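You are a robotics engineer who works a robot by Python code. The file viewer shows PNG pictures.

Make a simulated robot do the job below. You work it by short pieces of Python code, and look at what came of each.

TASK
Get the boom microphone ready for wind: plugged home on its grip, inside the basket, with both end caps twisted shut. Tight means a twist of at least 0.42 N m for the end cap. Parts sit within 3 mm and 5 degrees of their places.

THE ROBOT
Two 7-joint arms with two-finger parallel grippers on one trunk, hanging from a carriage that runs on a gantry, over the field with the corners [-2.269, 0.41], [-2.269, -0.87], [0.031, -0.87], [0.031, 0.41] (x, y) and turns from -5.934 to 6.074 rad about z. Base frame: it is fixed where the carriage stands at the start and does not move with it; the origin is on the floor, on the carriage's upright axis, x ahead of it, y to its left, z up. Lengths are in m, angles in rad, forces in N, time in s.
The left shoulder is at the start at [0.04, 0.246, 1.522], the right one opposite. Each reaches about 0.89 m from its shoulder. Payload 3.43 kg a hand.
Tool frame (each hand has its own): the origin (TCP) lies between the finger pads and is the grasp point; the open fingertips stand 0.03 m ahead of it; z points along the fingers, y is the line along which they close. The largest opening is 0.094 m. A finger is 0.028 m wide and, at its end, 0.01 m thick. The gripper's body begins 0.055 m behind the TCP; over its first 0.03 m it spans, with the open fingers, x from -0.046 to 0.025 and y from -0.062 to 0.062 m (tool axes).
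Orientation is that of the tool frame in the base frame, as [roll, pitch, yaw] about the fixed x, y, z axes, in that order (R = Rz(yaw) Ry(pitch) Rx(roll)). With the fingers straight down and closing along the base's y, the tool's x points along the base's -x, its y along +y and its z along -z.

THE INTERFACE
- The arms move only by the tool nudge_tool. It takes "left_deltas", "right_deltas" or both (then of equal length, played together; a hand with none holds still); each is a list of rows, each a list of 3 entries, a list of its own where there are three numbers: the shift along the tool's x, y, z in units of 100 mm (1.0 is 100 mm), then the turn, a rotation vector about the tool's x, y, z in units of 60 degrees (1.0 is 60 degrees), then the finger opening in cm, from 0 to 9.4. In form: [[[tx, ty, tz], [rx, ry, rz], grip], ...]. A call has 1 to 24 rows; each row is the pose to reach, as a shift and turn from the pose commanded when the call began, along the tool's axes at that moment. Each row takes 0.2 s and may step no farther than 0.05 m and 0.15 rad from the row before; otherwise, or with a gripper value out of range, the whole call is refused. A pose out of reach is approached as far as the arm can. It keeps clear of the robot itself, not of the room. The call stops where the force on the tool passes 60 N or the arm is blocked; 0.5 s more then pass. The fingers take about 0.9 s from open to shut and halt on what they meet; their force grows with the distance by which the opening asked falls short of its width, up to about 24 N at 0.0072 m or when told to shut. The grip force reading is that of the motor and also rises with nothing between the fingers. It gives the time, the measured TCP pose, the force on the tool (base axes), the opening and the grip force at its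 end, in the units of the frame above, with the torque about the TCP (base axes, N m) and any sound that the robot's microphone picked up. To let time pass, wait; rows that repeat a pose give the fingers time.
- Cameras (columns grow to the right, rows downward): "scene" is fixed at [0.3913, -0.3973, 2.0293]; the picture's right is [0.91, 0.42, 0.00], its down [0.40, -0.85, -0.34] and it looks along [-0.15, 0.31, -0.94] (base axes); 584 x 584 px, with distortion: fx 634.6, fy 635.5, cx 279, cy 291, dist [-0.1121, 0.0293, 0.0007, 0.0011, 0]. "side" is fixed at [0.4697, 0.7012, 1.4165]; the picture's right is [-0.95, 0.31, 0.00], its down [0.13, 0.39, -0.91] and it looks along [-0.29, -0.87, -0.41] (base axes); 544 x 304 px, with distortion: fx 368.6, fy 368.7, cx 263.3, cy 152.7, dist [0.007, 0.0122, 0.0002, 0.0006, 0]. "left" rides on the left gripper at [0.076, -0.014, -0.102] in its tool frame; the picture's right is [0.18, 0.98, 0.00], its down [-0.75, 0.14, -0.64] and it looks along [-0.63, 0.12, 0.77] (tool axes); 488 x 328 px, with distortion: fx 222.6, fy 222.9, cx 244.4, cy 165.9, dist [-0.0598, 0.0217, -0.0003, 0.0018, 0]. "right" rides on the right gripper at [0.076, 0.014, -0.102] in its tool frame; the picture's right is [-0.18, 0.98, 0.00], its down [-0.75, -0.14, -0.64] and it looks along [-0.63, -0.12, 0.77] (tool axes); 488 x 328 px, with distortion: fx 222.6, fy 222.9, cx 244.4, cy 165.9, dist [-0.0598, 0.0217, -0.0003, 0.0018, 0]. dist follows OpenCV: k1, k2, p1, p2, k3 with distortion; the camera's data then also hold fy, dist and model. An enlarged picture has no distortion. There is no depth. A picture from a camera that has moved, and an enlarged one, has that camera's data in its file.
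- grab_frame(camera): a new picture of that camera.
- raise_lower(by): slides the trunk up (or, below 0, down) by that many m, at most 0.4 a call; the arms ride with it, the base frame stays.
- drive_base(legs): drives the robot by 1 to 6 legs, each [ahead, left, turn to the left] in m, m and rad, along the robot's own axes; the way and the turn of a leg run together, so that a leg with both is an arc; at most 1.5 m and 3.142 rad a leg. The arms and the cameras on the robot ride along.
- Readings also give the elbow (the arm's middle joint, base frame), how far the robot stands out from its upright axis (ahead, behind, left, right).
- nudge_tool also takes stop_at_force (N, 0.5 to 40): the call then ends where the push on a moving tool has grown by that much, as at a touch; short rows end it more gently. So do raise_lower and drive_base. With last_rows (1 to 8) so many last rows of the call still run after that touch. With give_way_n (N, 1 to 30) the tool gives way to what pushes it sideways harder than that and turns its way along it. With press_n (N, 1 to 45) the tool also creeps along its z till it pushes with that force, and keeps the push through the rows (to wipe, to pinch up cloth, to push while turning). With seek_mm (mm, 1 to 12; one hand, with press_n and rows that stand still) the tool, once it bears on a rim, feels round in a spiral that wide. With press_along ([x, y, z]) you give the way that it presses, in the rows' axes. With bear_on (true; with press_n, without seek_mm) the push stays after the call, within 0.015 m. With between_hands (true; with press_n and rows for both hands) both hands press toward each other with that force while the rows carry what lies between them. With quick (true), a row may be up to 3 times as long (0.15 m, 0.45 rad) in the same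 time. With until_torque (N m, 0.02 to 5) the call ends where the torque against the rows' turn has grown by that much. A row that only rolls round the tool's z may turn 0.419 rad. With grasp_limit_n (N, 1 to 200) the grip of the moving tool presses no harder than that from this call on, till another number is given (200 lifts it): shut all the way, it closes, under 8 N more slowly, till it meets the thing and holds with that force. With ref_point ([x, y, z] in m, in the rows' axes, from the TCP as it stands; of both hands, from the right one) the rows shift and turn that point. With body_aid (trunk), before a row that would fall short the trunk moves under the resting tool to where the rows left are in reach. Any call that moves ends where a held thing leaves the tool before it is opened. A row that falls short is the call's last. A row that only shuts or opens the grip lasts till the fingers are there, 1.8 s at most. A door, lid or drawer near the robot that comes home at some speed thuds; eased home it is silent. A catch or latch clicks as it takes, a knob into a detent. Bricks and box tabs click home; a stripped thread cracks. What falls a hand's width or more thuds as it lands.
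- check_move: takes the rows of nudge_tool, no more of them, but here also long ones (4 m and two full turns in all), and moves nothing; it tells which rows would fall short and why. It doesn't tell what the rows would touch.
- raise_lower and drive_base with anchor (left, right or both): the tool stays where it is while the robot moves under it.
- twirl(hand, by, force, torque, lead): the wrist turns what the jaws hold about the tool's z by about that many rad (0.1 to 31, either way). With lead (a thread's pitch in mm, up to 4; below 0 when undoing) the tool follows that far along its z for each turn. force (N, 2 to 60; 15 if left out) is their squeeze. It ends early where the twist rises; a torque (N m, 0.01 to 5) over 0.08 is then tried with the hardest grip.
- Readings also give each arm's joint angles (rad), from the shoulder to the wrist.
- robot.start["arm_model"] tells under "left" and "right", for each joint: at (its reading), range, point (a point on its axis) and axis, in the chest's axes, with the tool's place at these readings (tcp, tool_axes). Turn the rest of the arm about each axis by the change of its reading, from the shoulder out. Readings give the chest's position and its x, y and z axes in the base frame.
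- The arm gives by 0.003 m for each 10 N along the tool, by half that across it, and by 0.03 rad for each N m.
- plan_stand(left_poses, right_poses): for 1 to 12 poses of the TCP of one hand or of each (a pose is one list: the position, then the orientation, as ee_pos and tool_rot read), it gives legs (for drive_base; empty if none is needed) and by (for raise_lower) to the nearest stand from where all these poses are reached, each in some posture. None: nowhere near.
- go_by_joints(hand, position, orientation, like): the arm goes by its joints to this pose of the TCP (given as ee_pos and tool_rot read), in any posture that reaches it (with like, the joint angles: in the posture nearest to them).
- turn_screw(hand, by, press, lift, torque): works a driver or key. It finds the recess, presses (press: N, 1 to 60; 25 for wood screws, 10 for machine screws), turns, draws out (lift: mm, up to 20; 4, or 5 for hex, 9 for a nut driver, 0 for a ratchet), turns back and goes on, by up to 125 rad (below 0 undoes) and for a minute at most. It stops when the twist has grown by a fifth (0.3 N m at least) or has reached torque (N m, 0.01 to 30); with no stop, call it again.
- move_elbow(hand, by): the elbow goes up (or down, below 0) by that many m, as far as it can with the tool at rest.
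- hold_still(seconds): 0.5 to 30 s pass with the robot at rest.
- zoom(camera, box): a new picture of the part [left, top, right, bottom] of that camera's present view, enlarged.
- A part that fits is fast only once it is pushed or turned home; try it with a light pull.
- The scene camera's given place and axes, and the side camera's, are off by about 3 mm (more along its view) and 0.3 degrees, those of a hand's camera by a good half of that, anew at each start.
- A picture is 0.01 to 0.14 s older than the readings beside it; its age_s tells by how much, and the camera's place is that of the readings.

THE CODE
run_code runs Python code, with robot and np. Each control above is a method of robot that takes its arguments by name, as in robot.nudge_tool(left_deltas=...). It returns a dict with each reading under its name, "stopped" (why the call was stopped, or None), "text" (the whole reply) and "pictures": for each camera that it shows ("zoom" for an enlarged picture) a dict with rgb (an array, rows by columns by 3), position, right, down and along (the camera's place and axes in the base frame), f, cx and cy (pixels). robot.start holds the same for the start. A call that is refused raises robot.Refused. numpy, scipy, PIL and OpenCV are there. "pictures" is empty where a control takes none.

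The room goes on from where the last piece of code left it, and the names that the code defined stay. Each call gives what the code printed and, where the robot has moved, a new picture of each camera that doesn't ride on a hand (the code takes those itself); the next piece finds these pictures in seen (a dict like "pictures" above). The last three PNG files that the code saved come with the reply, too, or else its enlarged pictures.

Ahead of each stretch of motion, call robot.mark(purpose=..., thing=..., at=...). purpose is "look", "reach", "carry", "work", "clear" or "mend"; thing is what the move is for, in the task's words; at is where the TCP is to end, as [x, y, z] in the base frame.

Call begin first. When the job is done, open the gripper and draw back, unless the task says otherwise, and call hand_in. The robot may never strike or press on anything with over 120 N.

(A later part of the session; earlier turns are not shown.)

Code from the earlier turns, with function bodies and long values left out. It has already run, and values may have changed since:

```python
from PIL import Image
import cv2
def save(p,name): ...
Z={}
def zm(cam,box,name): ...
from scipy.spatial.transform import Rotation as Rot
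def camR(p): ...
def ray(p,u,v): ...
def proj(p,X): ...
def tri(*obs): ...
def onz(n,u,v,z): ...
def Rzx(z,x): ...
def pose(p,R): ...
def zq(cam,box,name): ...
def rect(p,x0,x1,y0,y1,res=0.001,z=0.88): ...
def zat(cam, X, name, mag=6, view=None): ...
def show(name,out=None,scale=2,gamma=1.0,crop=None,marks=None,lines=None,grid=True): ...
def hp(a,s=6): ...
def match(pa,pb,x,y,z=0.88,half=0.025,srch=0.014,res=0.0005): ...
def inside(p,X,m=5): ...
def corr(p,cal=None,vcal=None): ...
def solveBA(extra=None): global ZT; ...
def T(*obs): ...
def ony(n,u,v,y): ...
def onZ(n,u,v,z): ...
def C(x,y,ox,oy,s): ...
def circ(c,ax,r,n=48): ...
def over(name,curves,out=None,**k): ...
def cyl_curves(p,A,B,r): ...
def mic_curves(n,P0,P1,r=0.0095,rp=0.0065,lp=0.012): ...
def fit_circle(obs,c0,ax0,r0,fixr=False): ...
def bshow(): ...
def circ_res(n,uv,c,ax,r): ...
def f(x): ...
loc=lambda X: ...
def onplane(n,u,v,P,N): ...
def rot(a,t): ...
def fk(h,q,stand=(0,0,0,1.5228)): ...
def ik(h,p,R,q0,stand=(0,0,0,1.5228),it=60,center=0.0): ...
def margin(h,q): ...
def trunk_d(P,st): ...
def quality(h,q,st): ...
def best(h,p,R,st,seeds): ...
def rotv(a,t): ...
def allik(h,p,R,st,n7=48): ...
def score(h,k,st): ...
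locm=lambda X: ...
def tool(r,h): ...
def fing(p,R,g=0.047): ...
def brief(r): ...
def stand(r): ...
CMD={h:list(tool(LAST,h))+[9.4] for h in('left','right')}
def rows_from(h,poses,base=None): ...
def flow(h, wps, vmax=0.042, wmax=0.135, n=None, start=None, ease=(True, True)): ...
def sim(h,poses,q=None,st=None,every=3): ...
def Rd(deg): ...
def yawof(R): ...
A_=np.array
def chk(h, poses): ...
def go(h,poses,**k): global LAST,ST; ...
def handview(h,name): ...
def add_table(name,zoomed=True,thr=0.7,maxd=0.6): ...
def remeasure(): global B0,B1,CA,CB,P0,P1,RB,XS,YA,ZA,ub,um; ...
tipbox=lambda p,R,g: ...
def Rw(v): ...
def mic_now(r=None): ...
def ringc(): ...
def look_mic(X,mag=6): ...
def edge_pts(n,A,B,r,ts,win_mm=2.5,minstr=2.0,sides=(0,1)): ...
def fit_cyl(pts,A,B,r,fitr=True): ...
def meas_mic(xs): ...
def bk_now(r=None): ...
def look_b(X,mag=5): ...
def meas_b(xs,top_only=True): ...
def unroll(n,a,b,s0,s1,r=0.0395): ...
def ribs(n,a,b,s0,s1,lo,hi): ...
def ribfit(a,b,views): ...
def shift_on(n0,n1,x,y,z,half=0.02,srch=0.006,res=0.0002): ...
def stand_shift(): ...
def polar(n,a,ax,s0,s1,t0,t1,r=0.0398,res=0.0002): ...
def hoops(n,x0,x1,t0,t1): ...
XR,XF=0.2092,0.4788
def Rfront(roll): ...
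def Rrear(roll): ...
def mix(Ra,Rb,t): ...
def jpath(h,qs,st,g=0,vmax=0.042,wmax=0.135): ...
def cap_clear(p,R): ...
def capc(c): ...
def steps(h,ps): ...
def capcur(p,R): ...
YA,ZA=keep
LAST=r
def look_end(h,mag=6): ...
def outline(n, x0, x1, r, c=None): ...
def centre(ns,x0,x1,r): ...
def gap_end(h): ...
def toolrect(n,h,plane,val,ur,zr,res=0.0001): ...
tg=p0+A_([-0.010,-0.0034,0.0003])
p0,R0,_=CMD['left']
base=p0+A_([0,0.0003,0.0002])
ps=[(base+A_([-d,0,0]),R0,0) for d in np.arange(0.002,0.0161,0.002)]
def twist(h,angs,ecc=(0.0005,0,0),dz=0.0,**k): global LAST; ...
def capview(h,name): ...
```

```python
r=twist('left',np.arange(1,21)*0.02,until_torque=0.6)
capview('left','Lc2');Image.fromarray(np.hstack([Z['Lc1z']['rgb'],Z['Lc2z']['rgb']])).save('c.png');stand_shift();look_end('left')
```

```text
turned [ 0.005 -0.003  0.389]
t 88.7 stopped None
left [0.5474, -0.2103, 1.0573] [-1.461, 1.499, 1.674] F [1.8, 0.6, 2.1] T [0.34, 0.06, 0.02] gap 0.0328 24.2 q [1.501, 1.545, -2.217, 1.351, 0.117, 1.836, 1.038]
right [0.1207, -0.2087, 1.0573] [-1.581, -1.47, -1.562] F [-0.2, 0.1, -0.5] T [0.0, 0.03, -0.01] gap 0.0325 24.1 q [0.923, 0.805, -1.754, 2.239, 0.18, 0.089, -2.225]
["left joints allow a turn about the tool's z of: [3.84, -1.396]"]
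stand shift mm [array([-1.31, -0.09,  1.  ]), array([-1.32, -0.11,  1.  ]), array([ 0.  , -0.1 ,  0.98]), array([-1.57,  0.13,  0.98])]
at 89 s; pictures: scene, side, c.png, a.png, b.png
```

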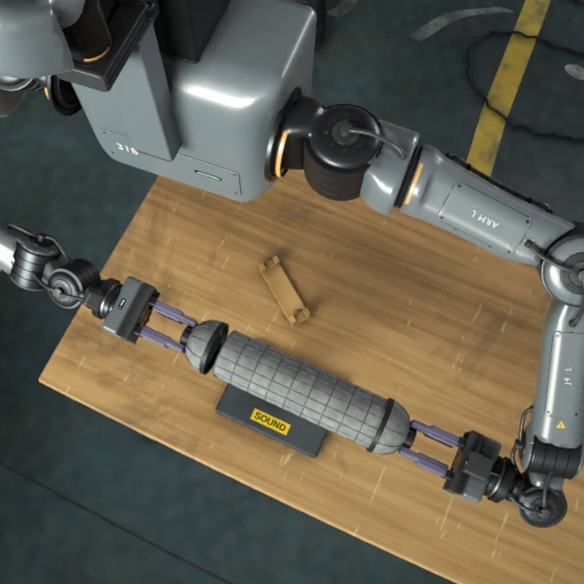

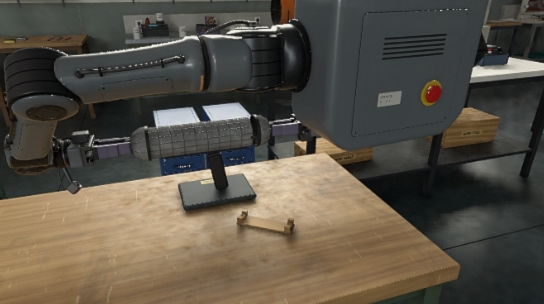

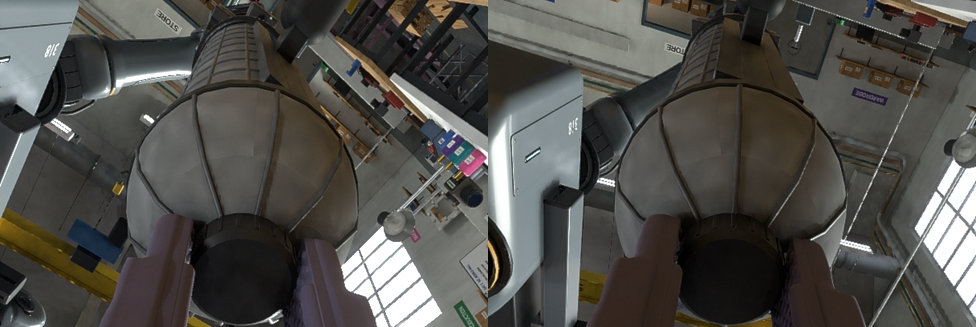

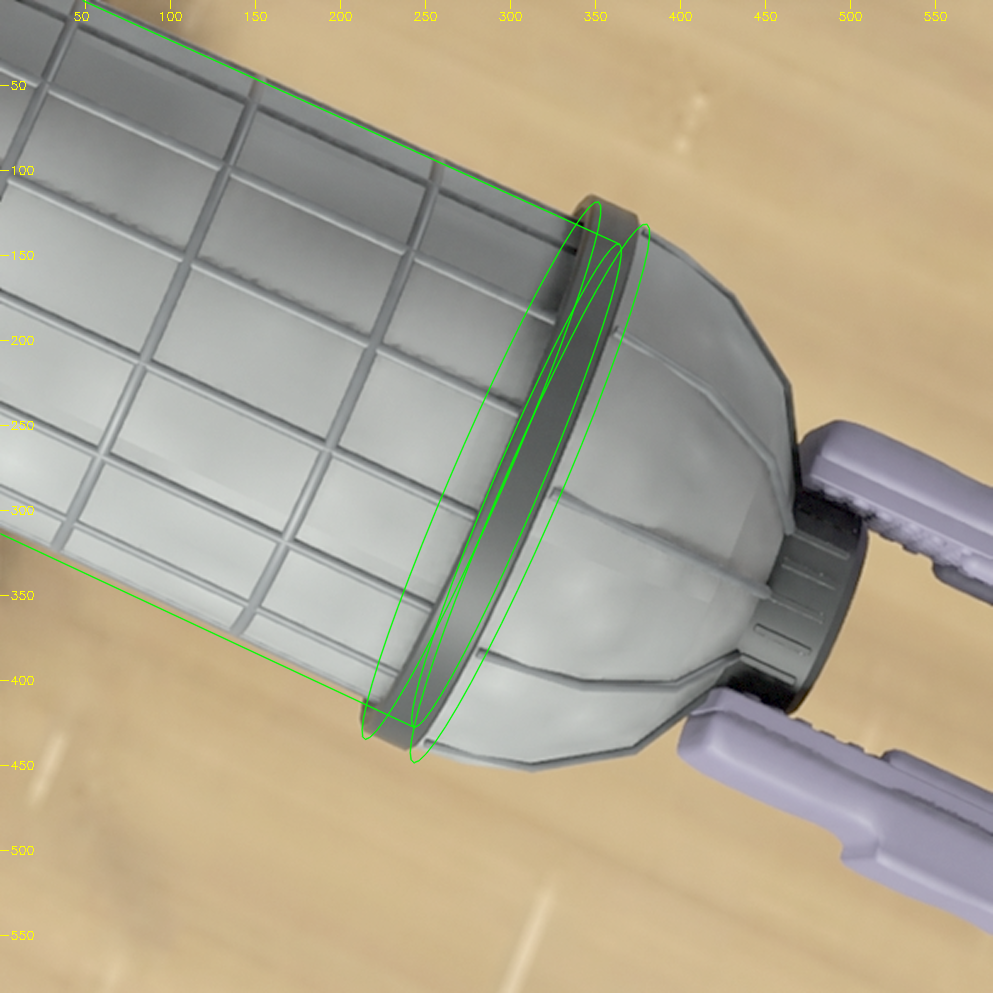

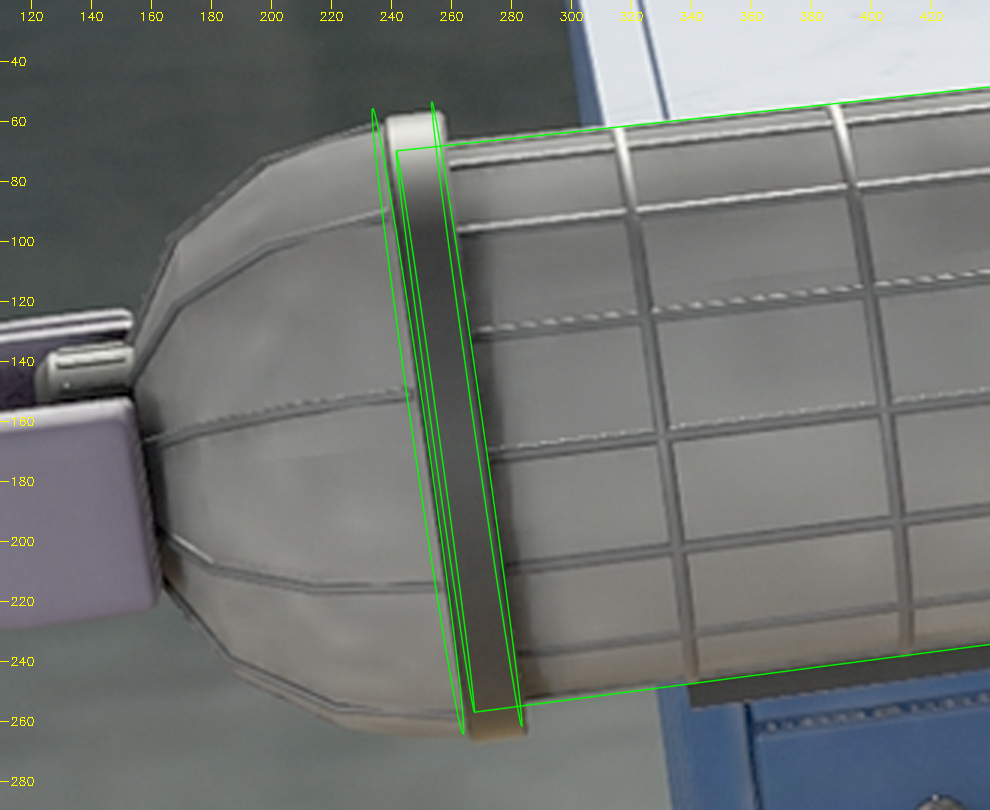

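```python
def rel(h,rows,**k):
    global LAST
    rr=[[[float(v)/0.1 for v in s],[float(v)/(np.pi/3) for v in w],float(g)] for s,w,g in rows]
    r=robot.nudge_tool(**{h+'_deltas':rr},**k);LAST=r;CMD[h]=list(tool(r,h))+[rows[-1][2]];brief(r)
    print([l for l in r['text'].split('\n') if not l.startswith(('t:','left_','right_','trunk','robot x','stands','chest'))]);return r
O3=[0,0,0]
robot.mark(purpose='reach',thing='end cap',at=[0.500,YA,ZA])
r=rel('left',[(O3,O3,9.4)])
r=rel('left',[([0,0,d],O3,9.4) for d in(0.008,0.018,0.028)],stop_at_force=4)
zat('scene',[0.485,YA,ZA],'s_c');zat('side',[0.485,YA,ZA],'d_c')
def fingergap(n,xs):
    p=corr(n);c=A_([0,YA,ZA]);ys=np.arange(-0.07,0.07,0.0002);X=np.arange(*xs,0.0002)
    P=np.stack(np.broadcast_arrays(X[None,:],YA-ys[:,None],ZA),-1);uv=proj(p,P.reshape(-1,3)).reshape(len(ys),len(X),2).astype(np.float32)
    return cv2.remap(np.ascontiguousarray(Z[n]['rgb']),uv[...,0],uv[...,1],cv2.INTER_CUBIC)
Image.fromarray(fingergap('s_c',(0.45,0.55))).save('a.png')
handview('left','Lc3');show('Lc3','b.png',2,0.7)
```

```text
t 89.8 stopped None
left [0.5469, -0.2105, 1.057] [-1.506, 1.505, 1.631] F [-0.3, -0.6, -0.5] T [-0.01, 0.04, -0.02] gap 0.0939 0.1 q [1.501, 1.545, -2.218, 1.353, 0.131, 1.834, 1.045]
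right [0.1202, -0.2089, 1.0574] [-1.582, -1.471, -1.558] F [-0.3, -0.2, 0.5] T [0.0, -0.02, 0.0] gap 0.0325 24.1 q [0.923, 0.805, -1.754, 2.239, 0.18, 0.089, -2.225]
["left joints allow a turn about the tool's z of: [3.84, -1.396]"]
t 91.4 stopped None
left [0.5192, -0.2113, 1.0578] [-1.511, 1.505, 1.625] F [-0.9, -0.8, 0.0] T [0.01, -0.02, 0.01] gap 0.0939 0.1 q [1.491, 1.571, -2.22, 1.452, 0.274, 1.758, 1.178]
right [0.1203, -0.2089, 1.0574] [-1.582, -1.471, -1.558] F [0.0, 1.8, 0.7] T [-0.04, 0.01, 0.01] gap 0.0325 24.0 q [0.923, 0.805, -1.754, 2.239, 0.18, 0.089, -2.225]
["left joints allow a turn about the tool's z of: [4.189, -1.571]"]
at 91 s; pictures: scene, side, a.png, b.png
```

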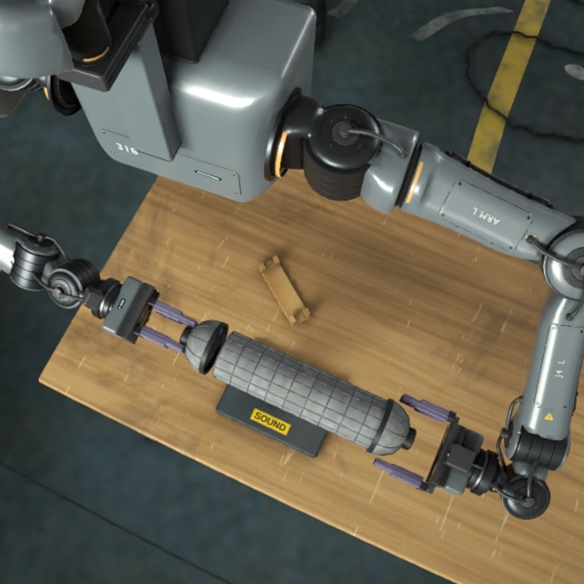

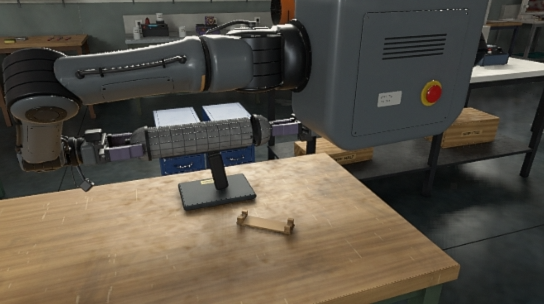

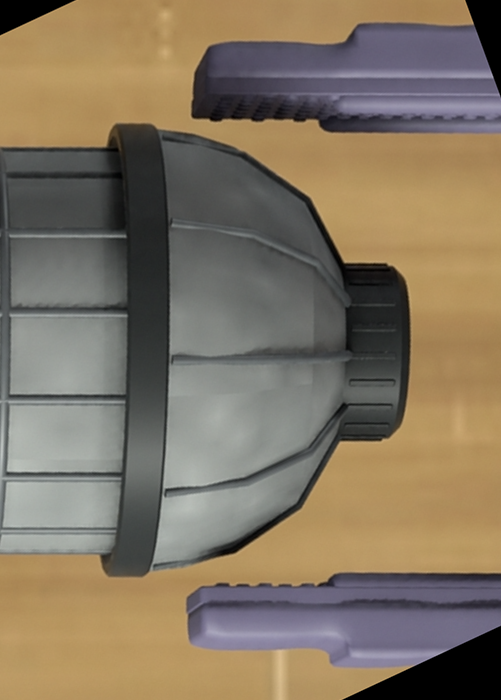

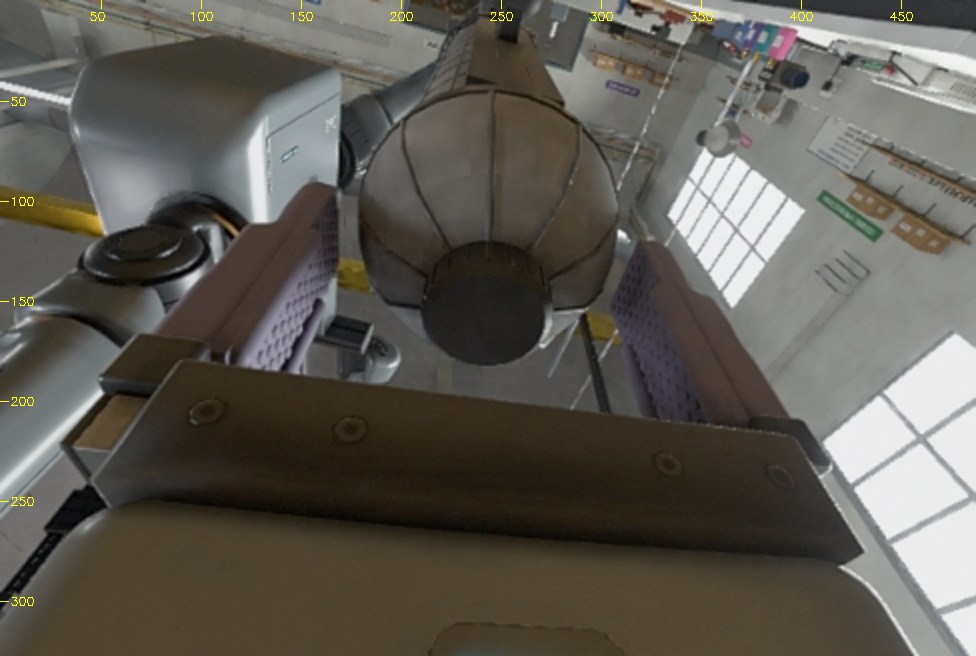

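```python
r=rel('left',[([0,0,d],O3,9.4) for d in(0.008,0.015,0.019)],stop_at_force=4)
if r['stopped'] is None:
    r=rel('left',[(O3,O3,0)])
    capview('left','Lc4')
    zat('scene',[0.485,YA,ZA],'s_c');Image.fromarray(fingergap('s_c',(0.45,0.55))).save('a.png')
```

```text
t 92.5 stopped None
left [0.4998, -0.2109, 1.0564] [-1.508, 1.504, 1.627] F [-0.2, -0.2, -0.6] T [-0.01, -0.01, 0.04] gap 0.0939 0.1 q [1.466, 1.574, -2.224, 1.511, 0.414, 1.707, 1.292]
right [0.1202, -0.2088, 1.0573] [-1.584, -1.471, -1.558] F [0.5, -0.3, 0.1] T [0.03, 0.03, 0.04] gap 0.0325 24.3 q [0.923, 0.805, -1.754, 2.239, 0.18, 0.089, -2.225]
["left joints allow a turn about the tool's z of: [4.189, -1.745]"]
t 93.6 stopped None
left [0.5, -0.2109, 1.0563] [-1.503, 1.504, 1.631] F [-0.4, 0.6, -0.1] T [-0.05, -0.01, -0.01] gap 0.0876 24.1 q [1.464, 1.574, -2.224, 1.511, 0.414, 1.707, 1.29]
right [0.1203, -0.2088, 1.0574] [-1.582, -1.469, -1.56] F [-0.1, 0.0, -0.5] T [0.03, 0.01, -0.01] gap 0.0325 24.0 q [0.923, 0.805, -1.754, 2.239, 0.18, 0.089, -2.225]
["left joints allow a turn about the tool's z of: [4.189, -1.745]"]
at 94 s; pictures: scene, side, a.png
```

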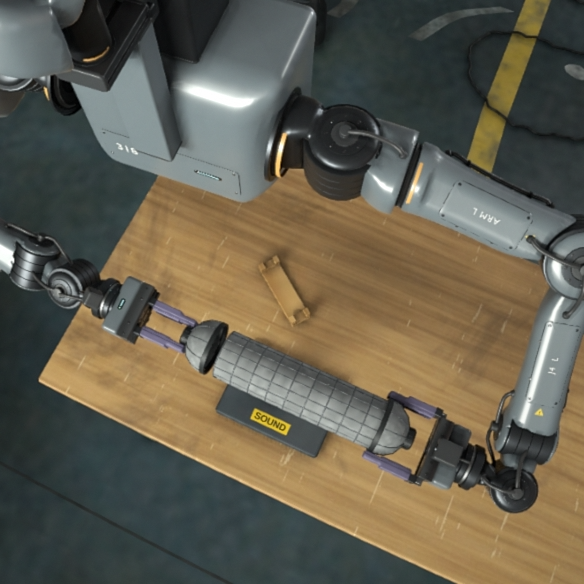

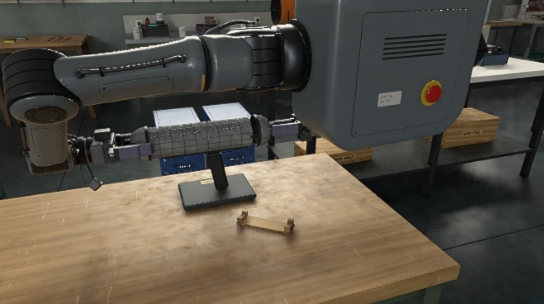

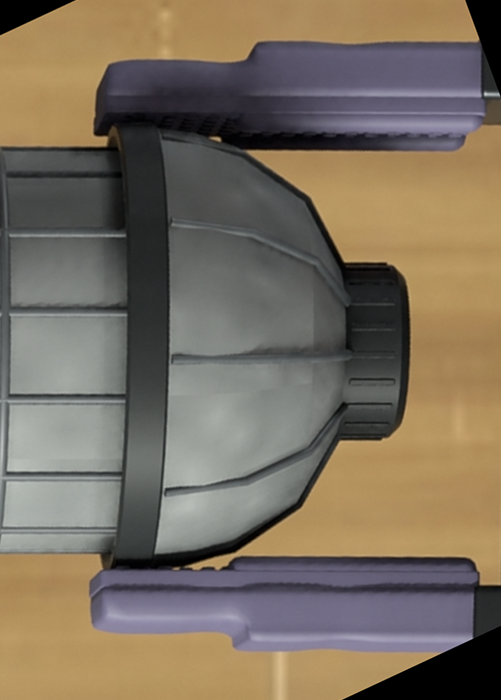

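```python
robot.mark(purpose='work',thing='end cap',at=[0.500,YA,ZA])
r=twist('left',np.arange(1,25)*0.015,ecc=(0,0,0),until_torque=0.6)
capview('left','Lc5');Image.fromarray(np.hstack([Z['Lc4z']['rgb'],Z['Lc5z']['rgb']])).save('c.png');stand_shift()
zat('scene',[0.485,YA,ZA],'s_c');Image.fromarray(fingergap('s_c',(0.45,0.55))).save('a.png')
```

```text
turned [ 0.    -0.002  0.093]
t 96.3 stopped stopped in row 10 (left hand): the torque grew by the amount asked; the commanded pose is now the measured one
left [0.5005, -0.2112, 1.058] [1.325, 1.544, -1.824] F [0.0, 0.7, 1.1] T [0.18, 0.04, 0.02] gap 0.0866 22.2 q [1.454, 1.576, -2.211, 1.511, 0.401, 1.709, 1.187]
right [0.1202, -0.2087, 1.0573] [-1.582, -1.47, -1.559] F [-0.4, 0.3, -0.9] T [0.0, 0.02, 0.02] gap 0.0325 23.9 q [0.923, 0.805, -1.754, 2.239, 0.18, 0.089, -2.225]
["left joints allow a turn about the tool's z of: [4.189, -1.745]", 'stopped in row 10 (left hand): the torque grew by the amount asked; the commanded pose is now the measured one']
stand shift mm [array([-1.32, -0.09,  1.  ]), array([-1.32, -0.12,  1.  ]), array([ 0.02, -0.03,  0.98]), array([-1.97,  0.05,  0.98])]
at 96 s; pictures: scene, side, c.png, a.png
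```

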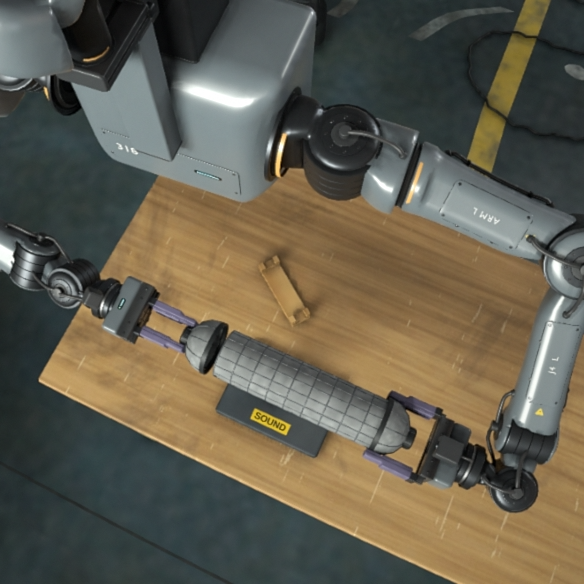

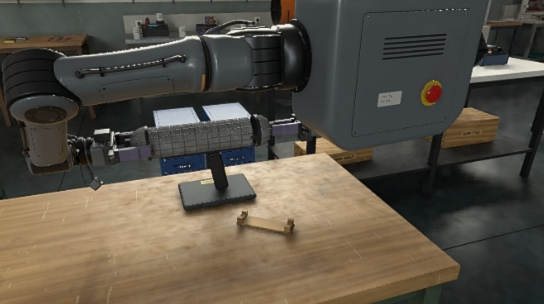

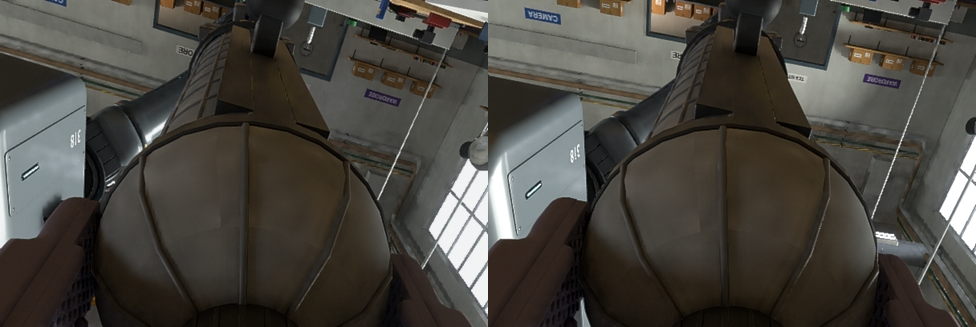

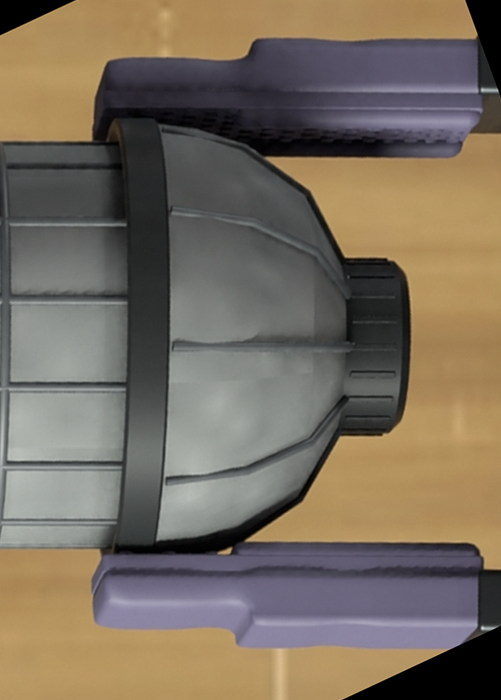

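```python
def basket_rear():
    zat('scene',[XR,YA,ZA],'s_c');zat('side',[XR,YA,ZA],'d_c')
    a,b=ribfit(A_([0.2095,YA,ZA]),A_([0.479,YA,ZA]),[('s_c',0.012,0.05),('d_c',0.012,0.058),('s_far',0.215,0.25),('d_far',0.215,0.255)]);return (a[1:]-[YA,ZA])*1000
zat('scene',[0.45,YA,ZA],'s_far');zat('side',[0.45,YA,ZA],'d_far')
bR=basket_rear();cR,_=gap_end('right');print(bR,cR)
print(outline('s_c',XR+0.0005,XR+0.002,0.0395),outline('d_c',XR+0.004,XR+0.008,0.0395))
look_end('right')
```

```text
[ 0.2095 -0.2081  1.0565] [ 0.479  -0.2086  1.0565] roll(top toward +y) mrad 50.9 40
right cap
   dy,dz mm [1.03 1.27] radii [44.45 44.4 ]
basket
   dy,dz mm [ 1.9  -2.74] radii [39.85 42.95]
[1.2749 0.2969] [1.0295 1.2668]
(array([-0.9821, -0.1886]), np.float64(-1.350000000000037), np.float64(39.85000000000013)) (array([-0.3673,  0.9301]), np.float64(-3.150000000000091), np.float64(42.950000000000216))
at 96 s; pictures: a.png, b.png
```

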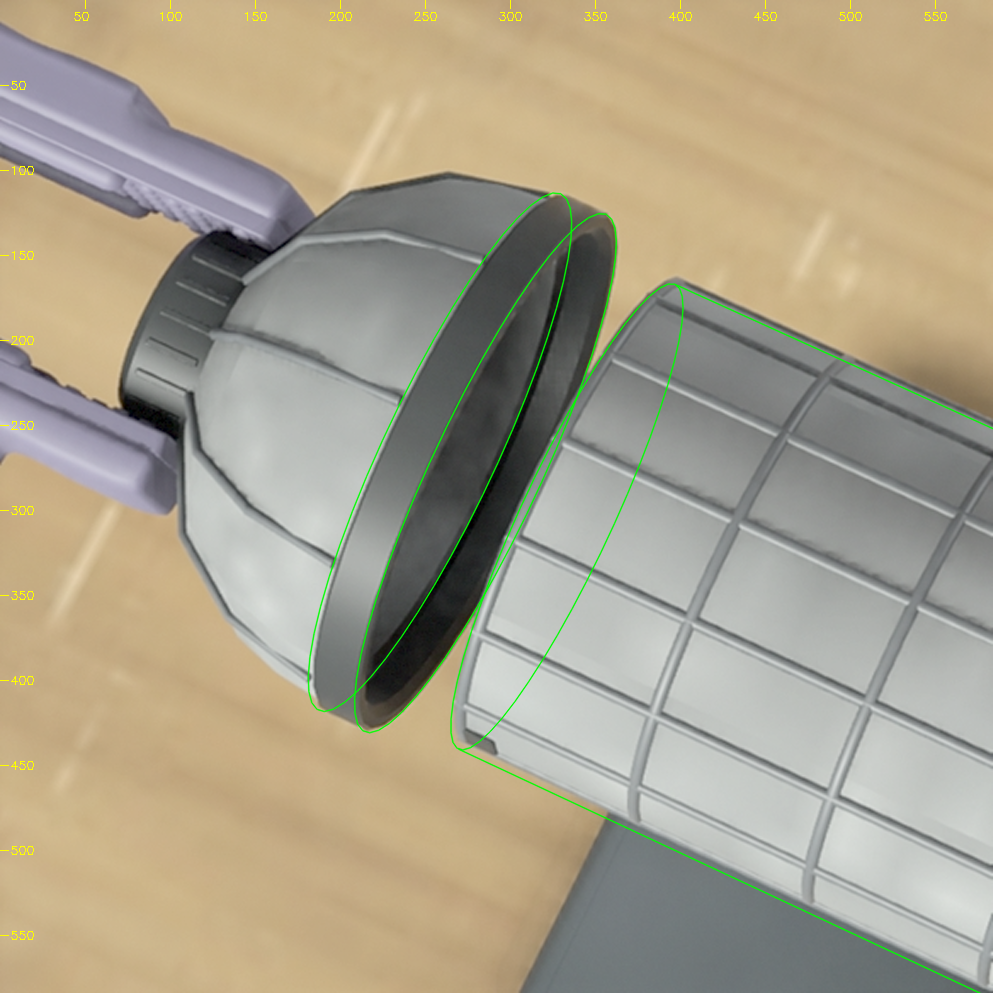

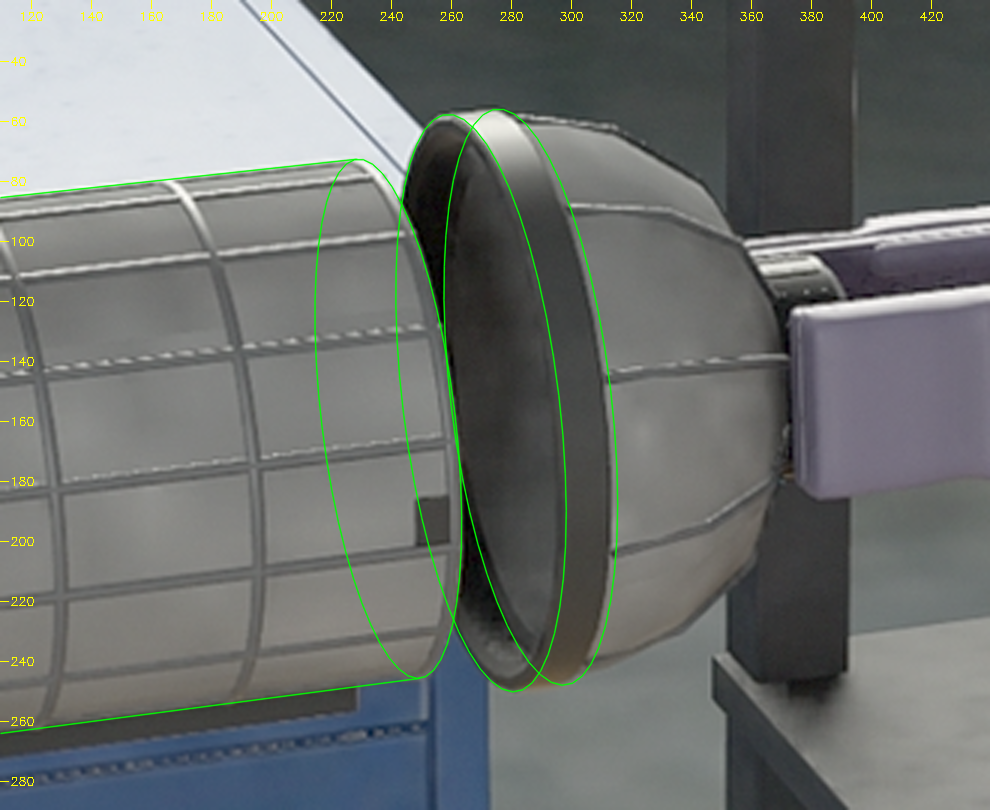

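```python
robot.mark(purpose='carry',thing='end cap',at=[0.141,YA,ZA])
p0,R0,_=CMD['right'];base=p0+A_([0,0.0003,-0.001])
ps=[(base+A_([d,0,0]),R0,0) for d in [0.004,0.008]+list(np.arange(0.011,0.0261,0.002))]
r=go('right',ps,stop_at_force=5);brief(r)
look_end('right')
```

```text
t 98.9 stopped stopped in row 10 (right hand): the force on the tool changed by as much as was asked; the commanded pose now lies on the row's line, as far along as the tool got | p [ 0.1413 -0.2075  1.0551] err mm [-4.4  1.6 -0.1] mrad [ 0.8  0.4 -1.4]
   F [0.3, 0.1, 0.9] T [0.0, -0.08, 0.0] gap 0.0325 23.7 q [0.915, 0.735, -1.74, 2.206, 0.178, 0.051, -2.222]
    ["right joints allow a turn about the tool's z of: [5.411, -0.873]", "stopped in row 10 (right hand): the force on the tool changed by as much as was asked; the commanded pose now lies on the row's line, as far along as the tool got"]
t 98.9 stopped stopped in row 10 (right hand): the force on the tool changed by as much as was asked; the commanded pose now lies on the row's line, as far along as the tool got
left [0.5005, -0.2099, 1.0561] [1.285, 1.545, -1.861] F [-0.5, 0.0, 1.3] T [0.01, -0.09, -0.05] gap 0.0866 22.4 q [1.454, 1.578, -2.211, 1.511, 0.394, 1.709, 1.182]
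right [0.1413, -0.2075, 1.0551] [-1.575, -1.47, -1.568] F [0.3, 0.1, 0.9] T [0.0, -0.08, 0.0] gap 0.0325 23.7 q [0.915, 0.735, -1.74, 2.206, 0.178, 0.051, -2.222]
at 99 s; pictures: scene, side, a.png, b.png
```

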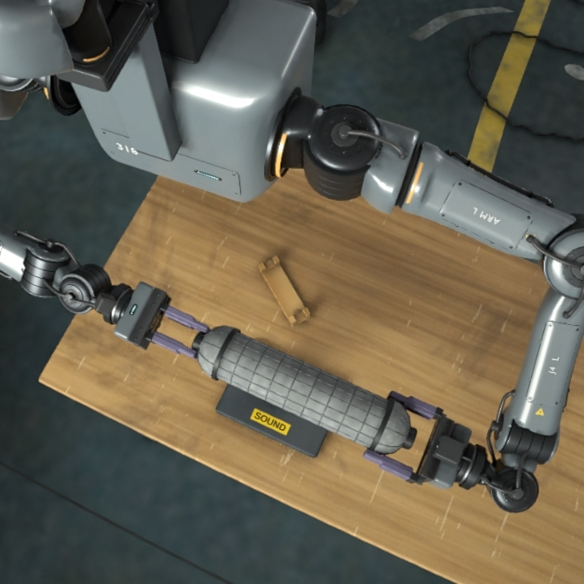

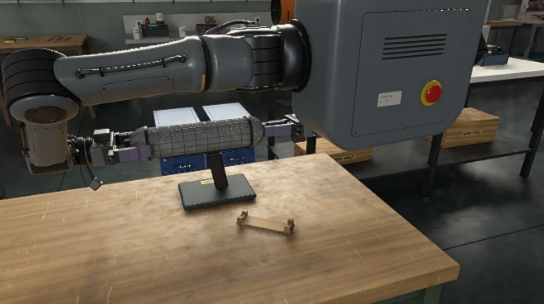

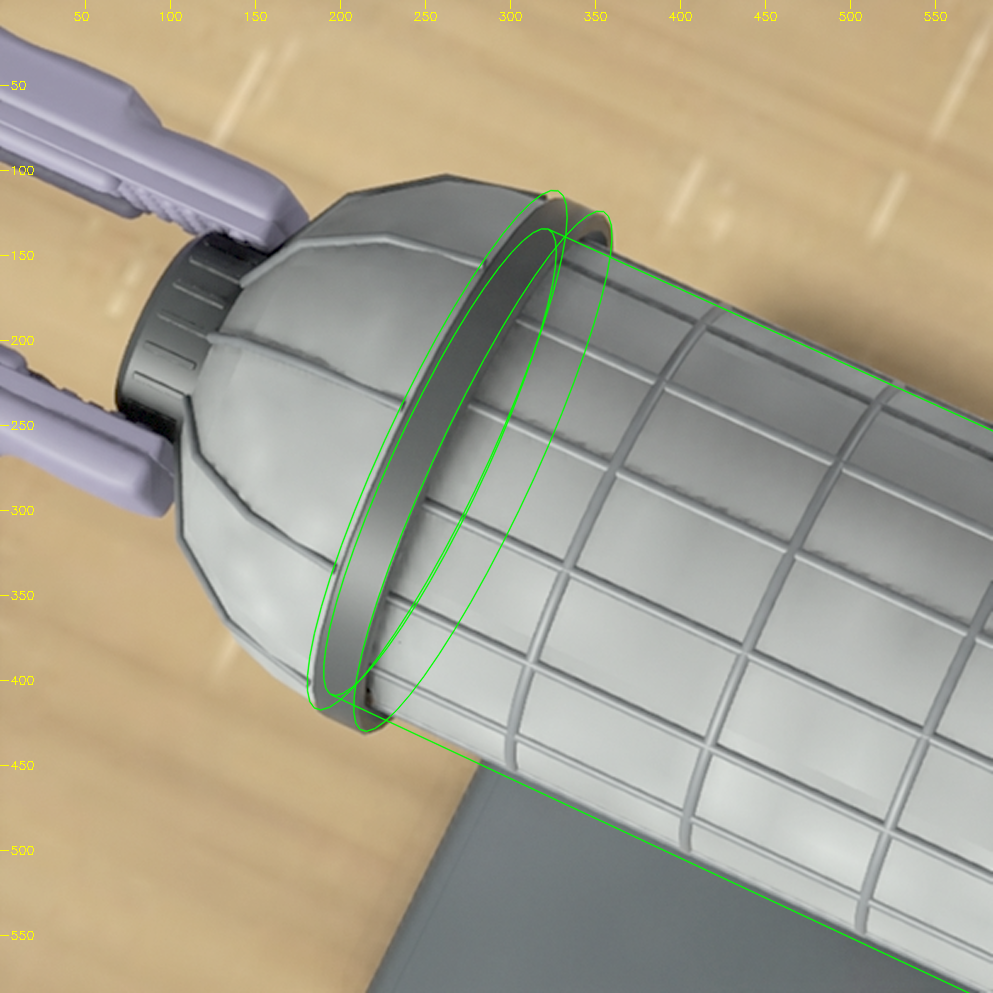

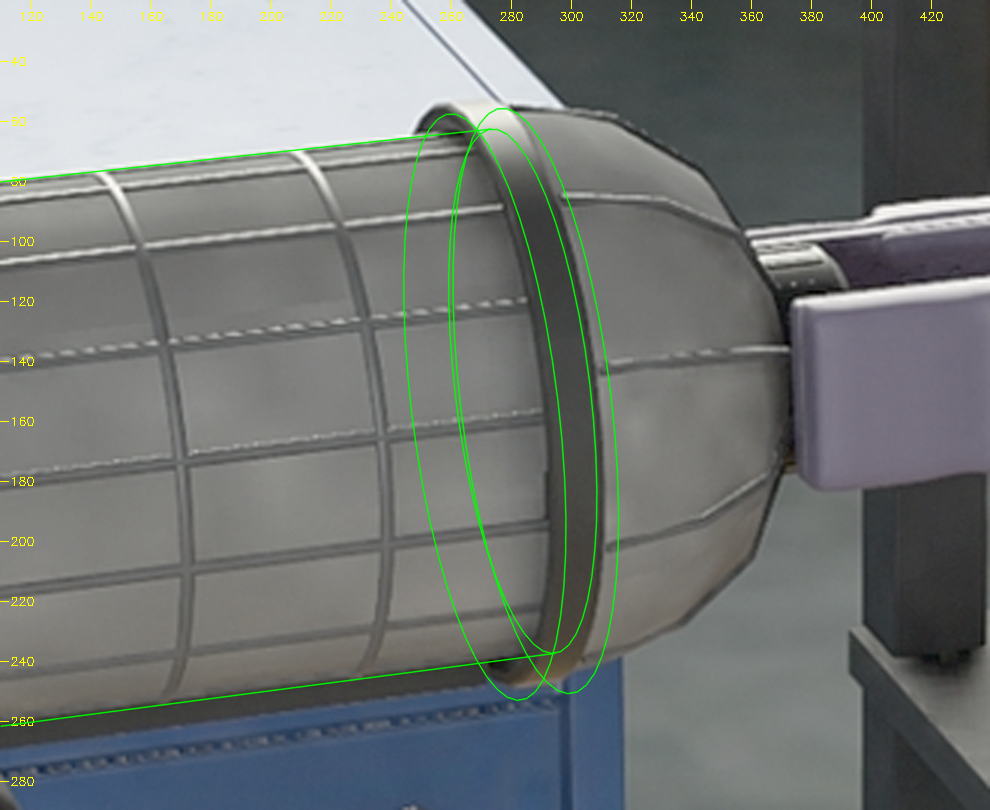

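```python
capview('right','Rc0')
robot.mark(purpose='work',thing='end cap',at=[0.141,YA,ZA])
r=twist('right',np.arange(1,21)*0.08,press_n=5,until_torque=0.35)
capview('right','Rc1');Image.fromarray(np.hstack([Z['Rc0z']['rgb'],Z['Rc1z']['rgb']])).save('c.png');look_end('right')
```

```text
turned [0.006 0.001 0.939]
t 102.3 stopped stopped in row 13 (right hand): the torque grew by the amount asked; the commanded pose is now the measured one
left [0.5017, -0.2091, 1.0566] [1.259, 1.551, -1.887] F [1.4, -0.1, -1.1] T [-0.16, 0.07, -0.01] gap 0.0866 22.3 q [1.454, 1.576, -2.21, 1.506, 0.387, 1.712, 1.182]
right [0.1436, -0.2087, 1.055] [-1.567, -0.531, -1.57] F [-0.1, 0.1, 0.4] T [0.19, 0.0, -0.03] gap 0.0325 23.8 q [0.808, 0.737, -1.614, 2.203, 0.086, 0.054, -1.314]
["right joints allow a turn about the tool's z of: [4.538, -1.745]", 'stopped in row 13 (right hand): the torque grew by the amount asked; the commanded pose is now the measured one']
at 102 s; pictures: scene, side, c.png, a.png, b.png
```

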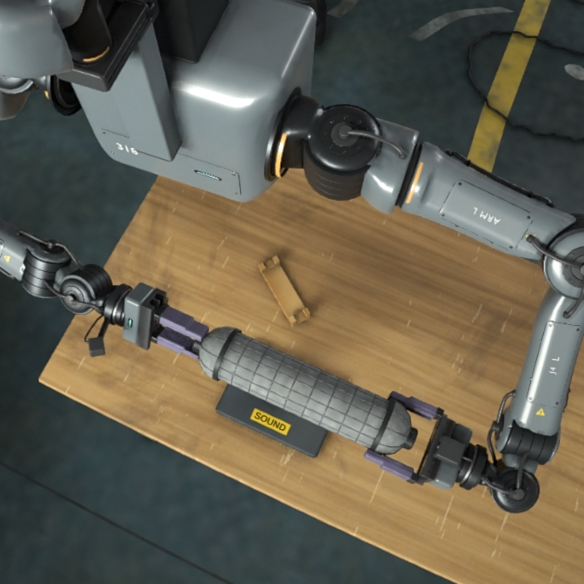

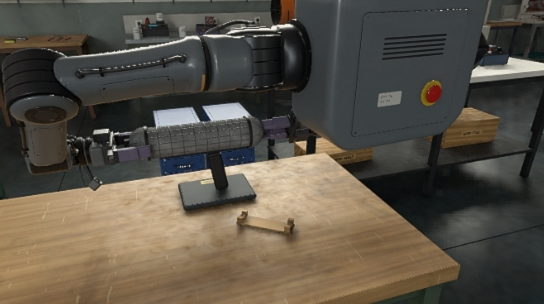

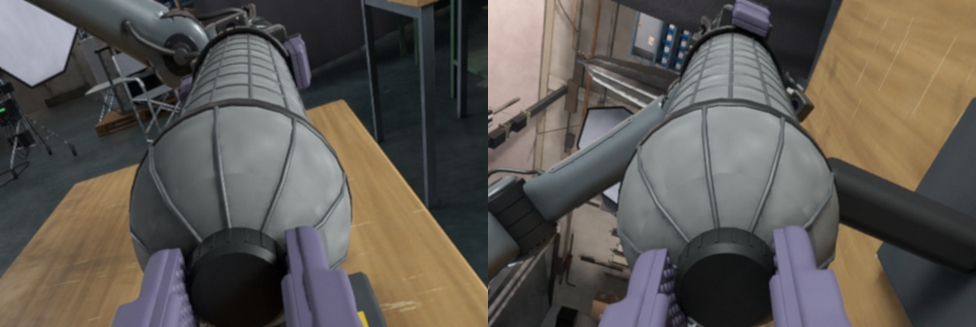

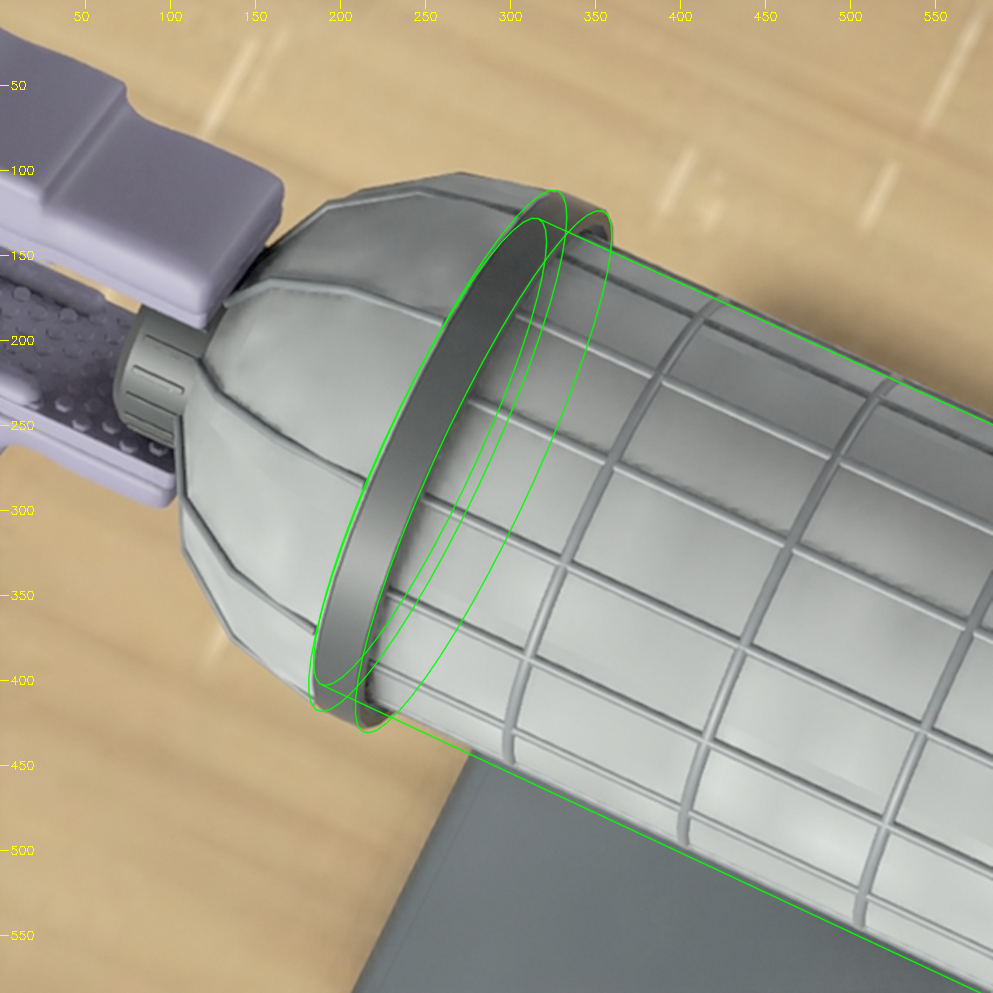

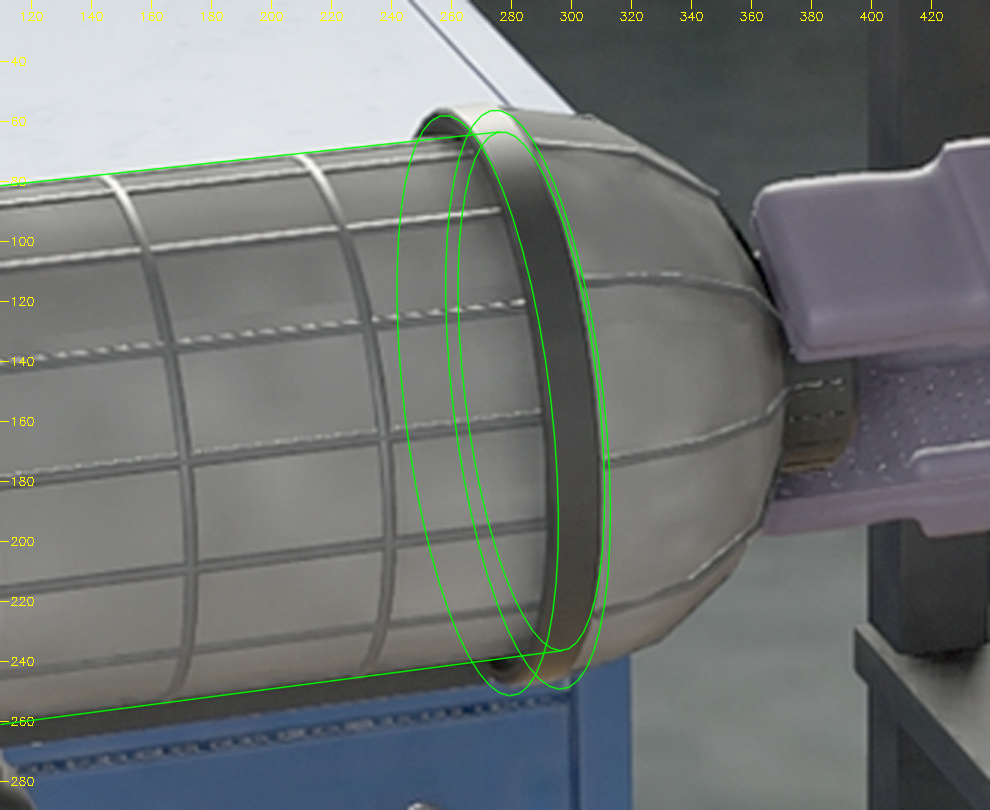

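```python
robot.mark(purpose='reach',thing='end cap',at=[0.187,YA,ZA])
r=rel('right',[(O3,O3,9.4)])
r=rel('right',[([0,0,d],O3,9.4) for d in(0.008,0.019,0.030,0.039,0.0438)],stop_at_force=4)
if r['stopped'] is None: r=rel('right',[(O3,O3,0)])
capview('right','Rc2')
zat('scene',[0.21,YA,ZA],'s_c');zat('side',[0.21,YA,ZA],'d_c');show('s_c','a.png',1.5,0.7);show('d_c','b.png',2,0.6)
```

```text
t 103.5 stopped None
left [0.5017, -0.2092, 1.0565] [1.079, 1.555, -2.066] F [-0.1, -0.3, 0.3] T [-0.03, -0.09, -0.02] gap 0.0866 22.1 q [1.456, 1.576, -2.21, 1.508, 0.382, 1.712, 1.183]
right [0.1433, -0.209, 1.0549] [-1.566, -0.54, -1.575] F [-0.6, 0.7, 0.0] T [-0.03, 0.0, -0.01] gap 0.0936 0.0 q [0.805, 0.737, -1.614, 2.201, 0.089, 0.058, -1.326]
["right joints allow a turn about the tool's z of: [4.538, -1.745]"]
t 105.7 stopped None
left [0.5018, -0.2092, 1.0565] [1.103, 1.555, -2.043] F [0.7, -0.5, -0.2] T [0.03, -0.14, 0.02] gap 0.0866 22.8 q [1.456, 1.576, -2.21, 1.508, 0.382, 1.712, 1.183]
right [0.1881, -0.2081, 1.0553] [-1.566, -0.54, -1.575] F [0.7, 0.5, 0.6] T [-0.01, -0.02, 0.02] gap 0.0936 0.1 q [0.801, 0.595, -1.6, 2.128, 0.08, -0.01, -1.323]
["right joints allow a turn about the tool's z of: [4.538, -1.745]"]
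t 107.0 stopped None
left [0.5017, -0.2092, 1.0565] [1.139, 1.555, -2.008] F [-0.2, -0.2, 0.1] T [-0.01, -0.09, -0.03] gap 0.0866 22.0 q [1.454, 1.576, -2.21, 1.506, 0.387, 1.712, 1.187]
right [0.1878, -0.2083, 1.0548] [-1.566, -0.54, -1.575] F [-1.0, -0.9, 0.1] T [-0.02, -0.01, 0.01] gap 0.0869 23.9 q [0.801, 0.595, -1.6, 2.128, 0.08, -0.01, -1.323]
["right joints allow a turn about the tool's z of: [4.538, -1.745]"]
at 107 s; pictures: scene, side, a.png, b.png
```

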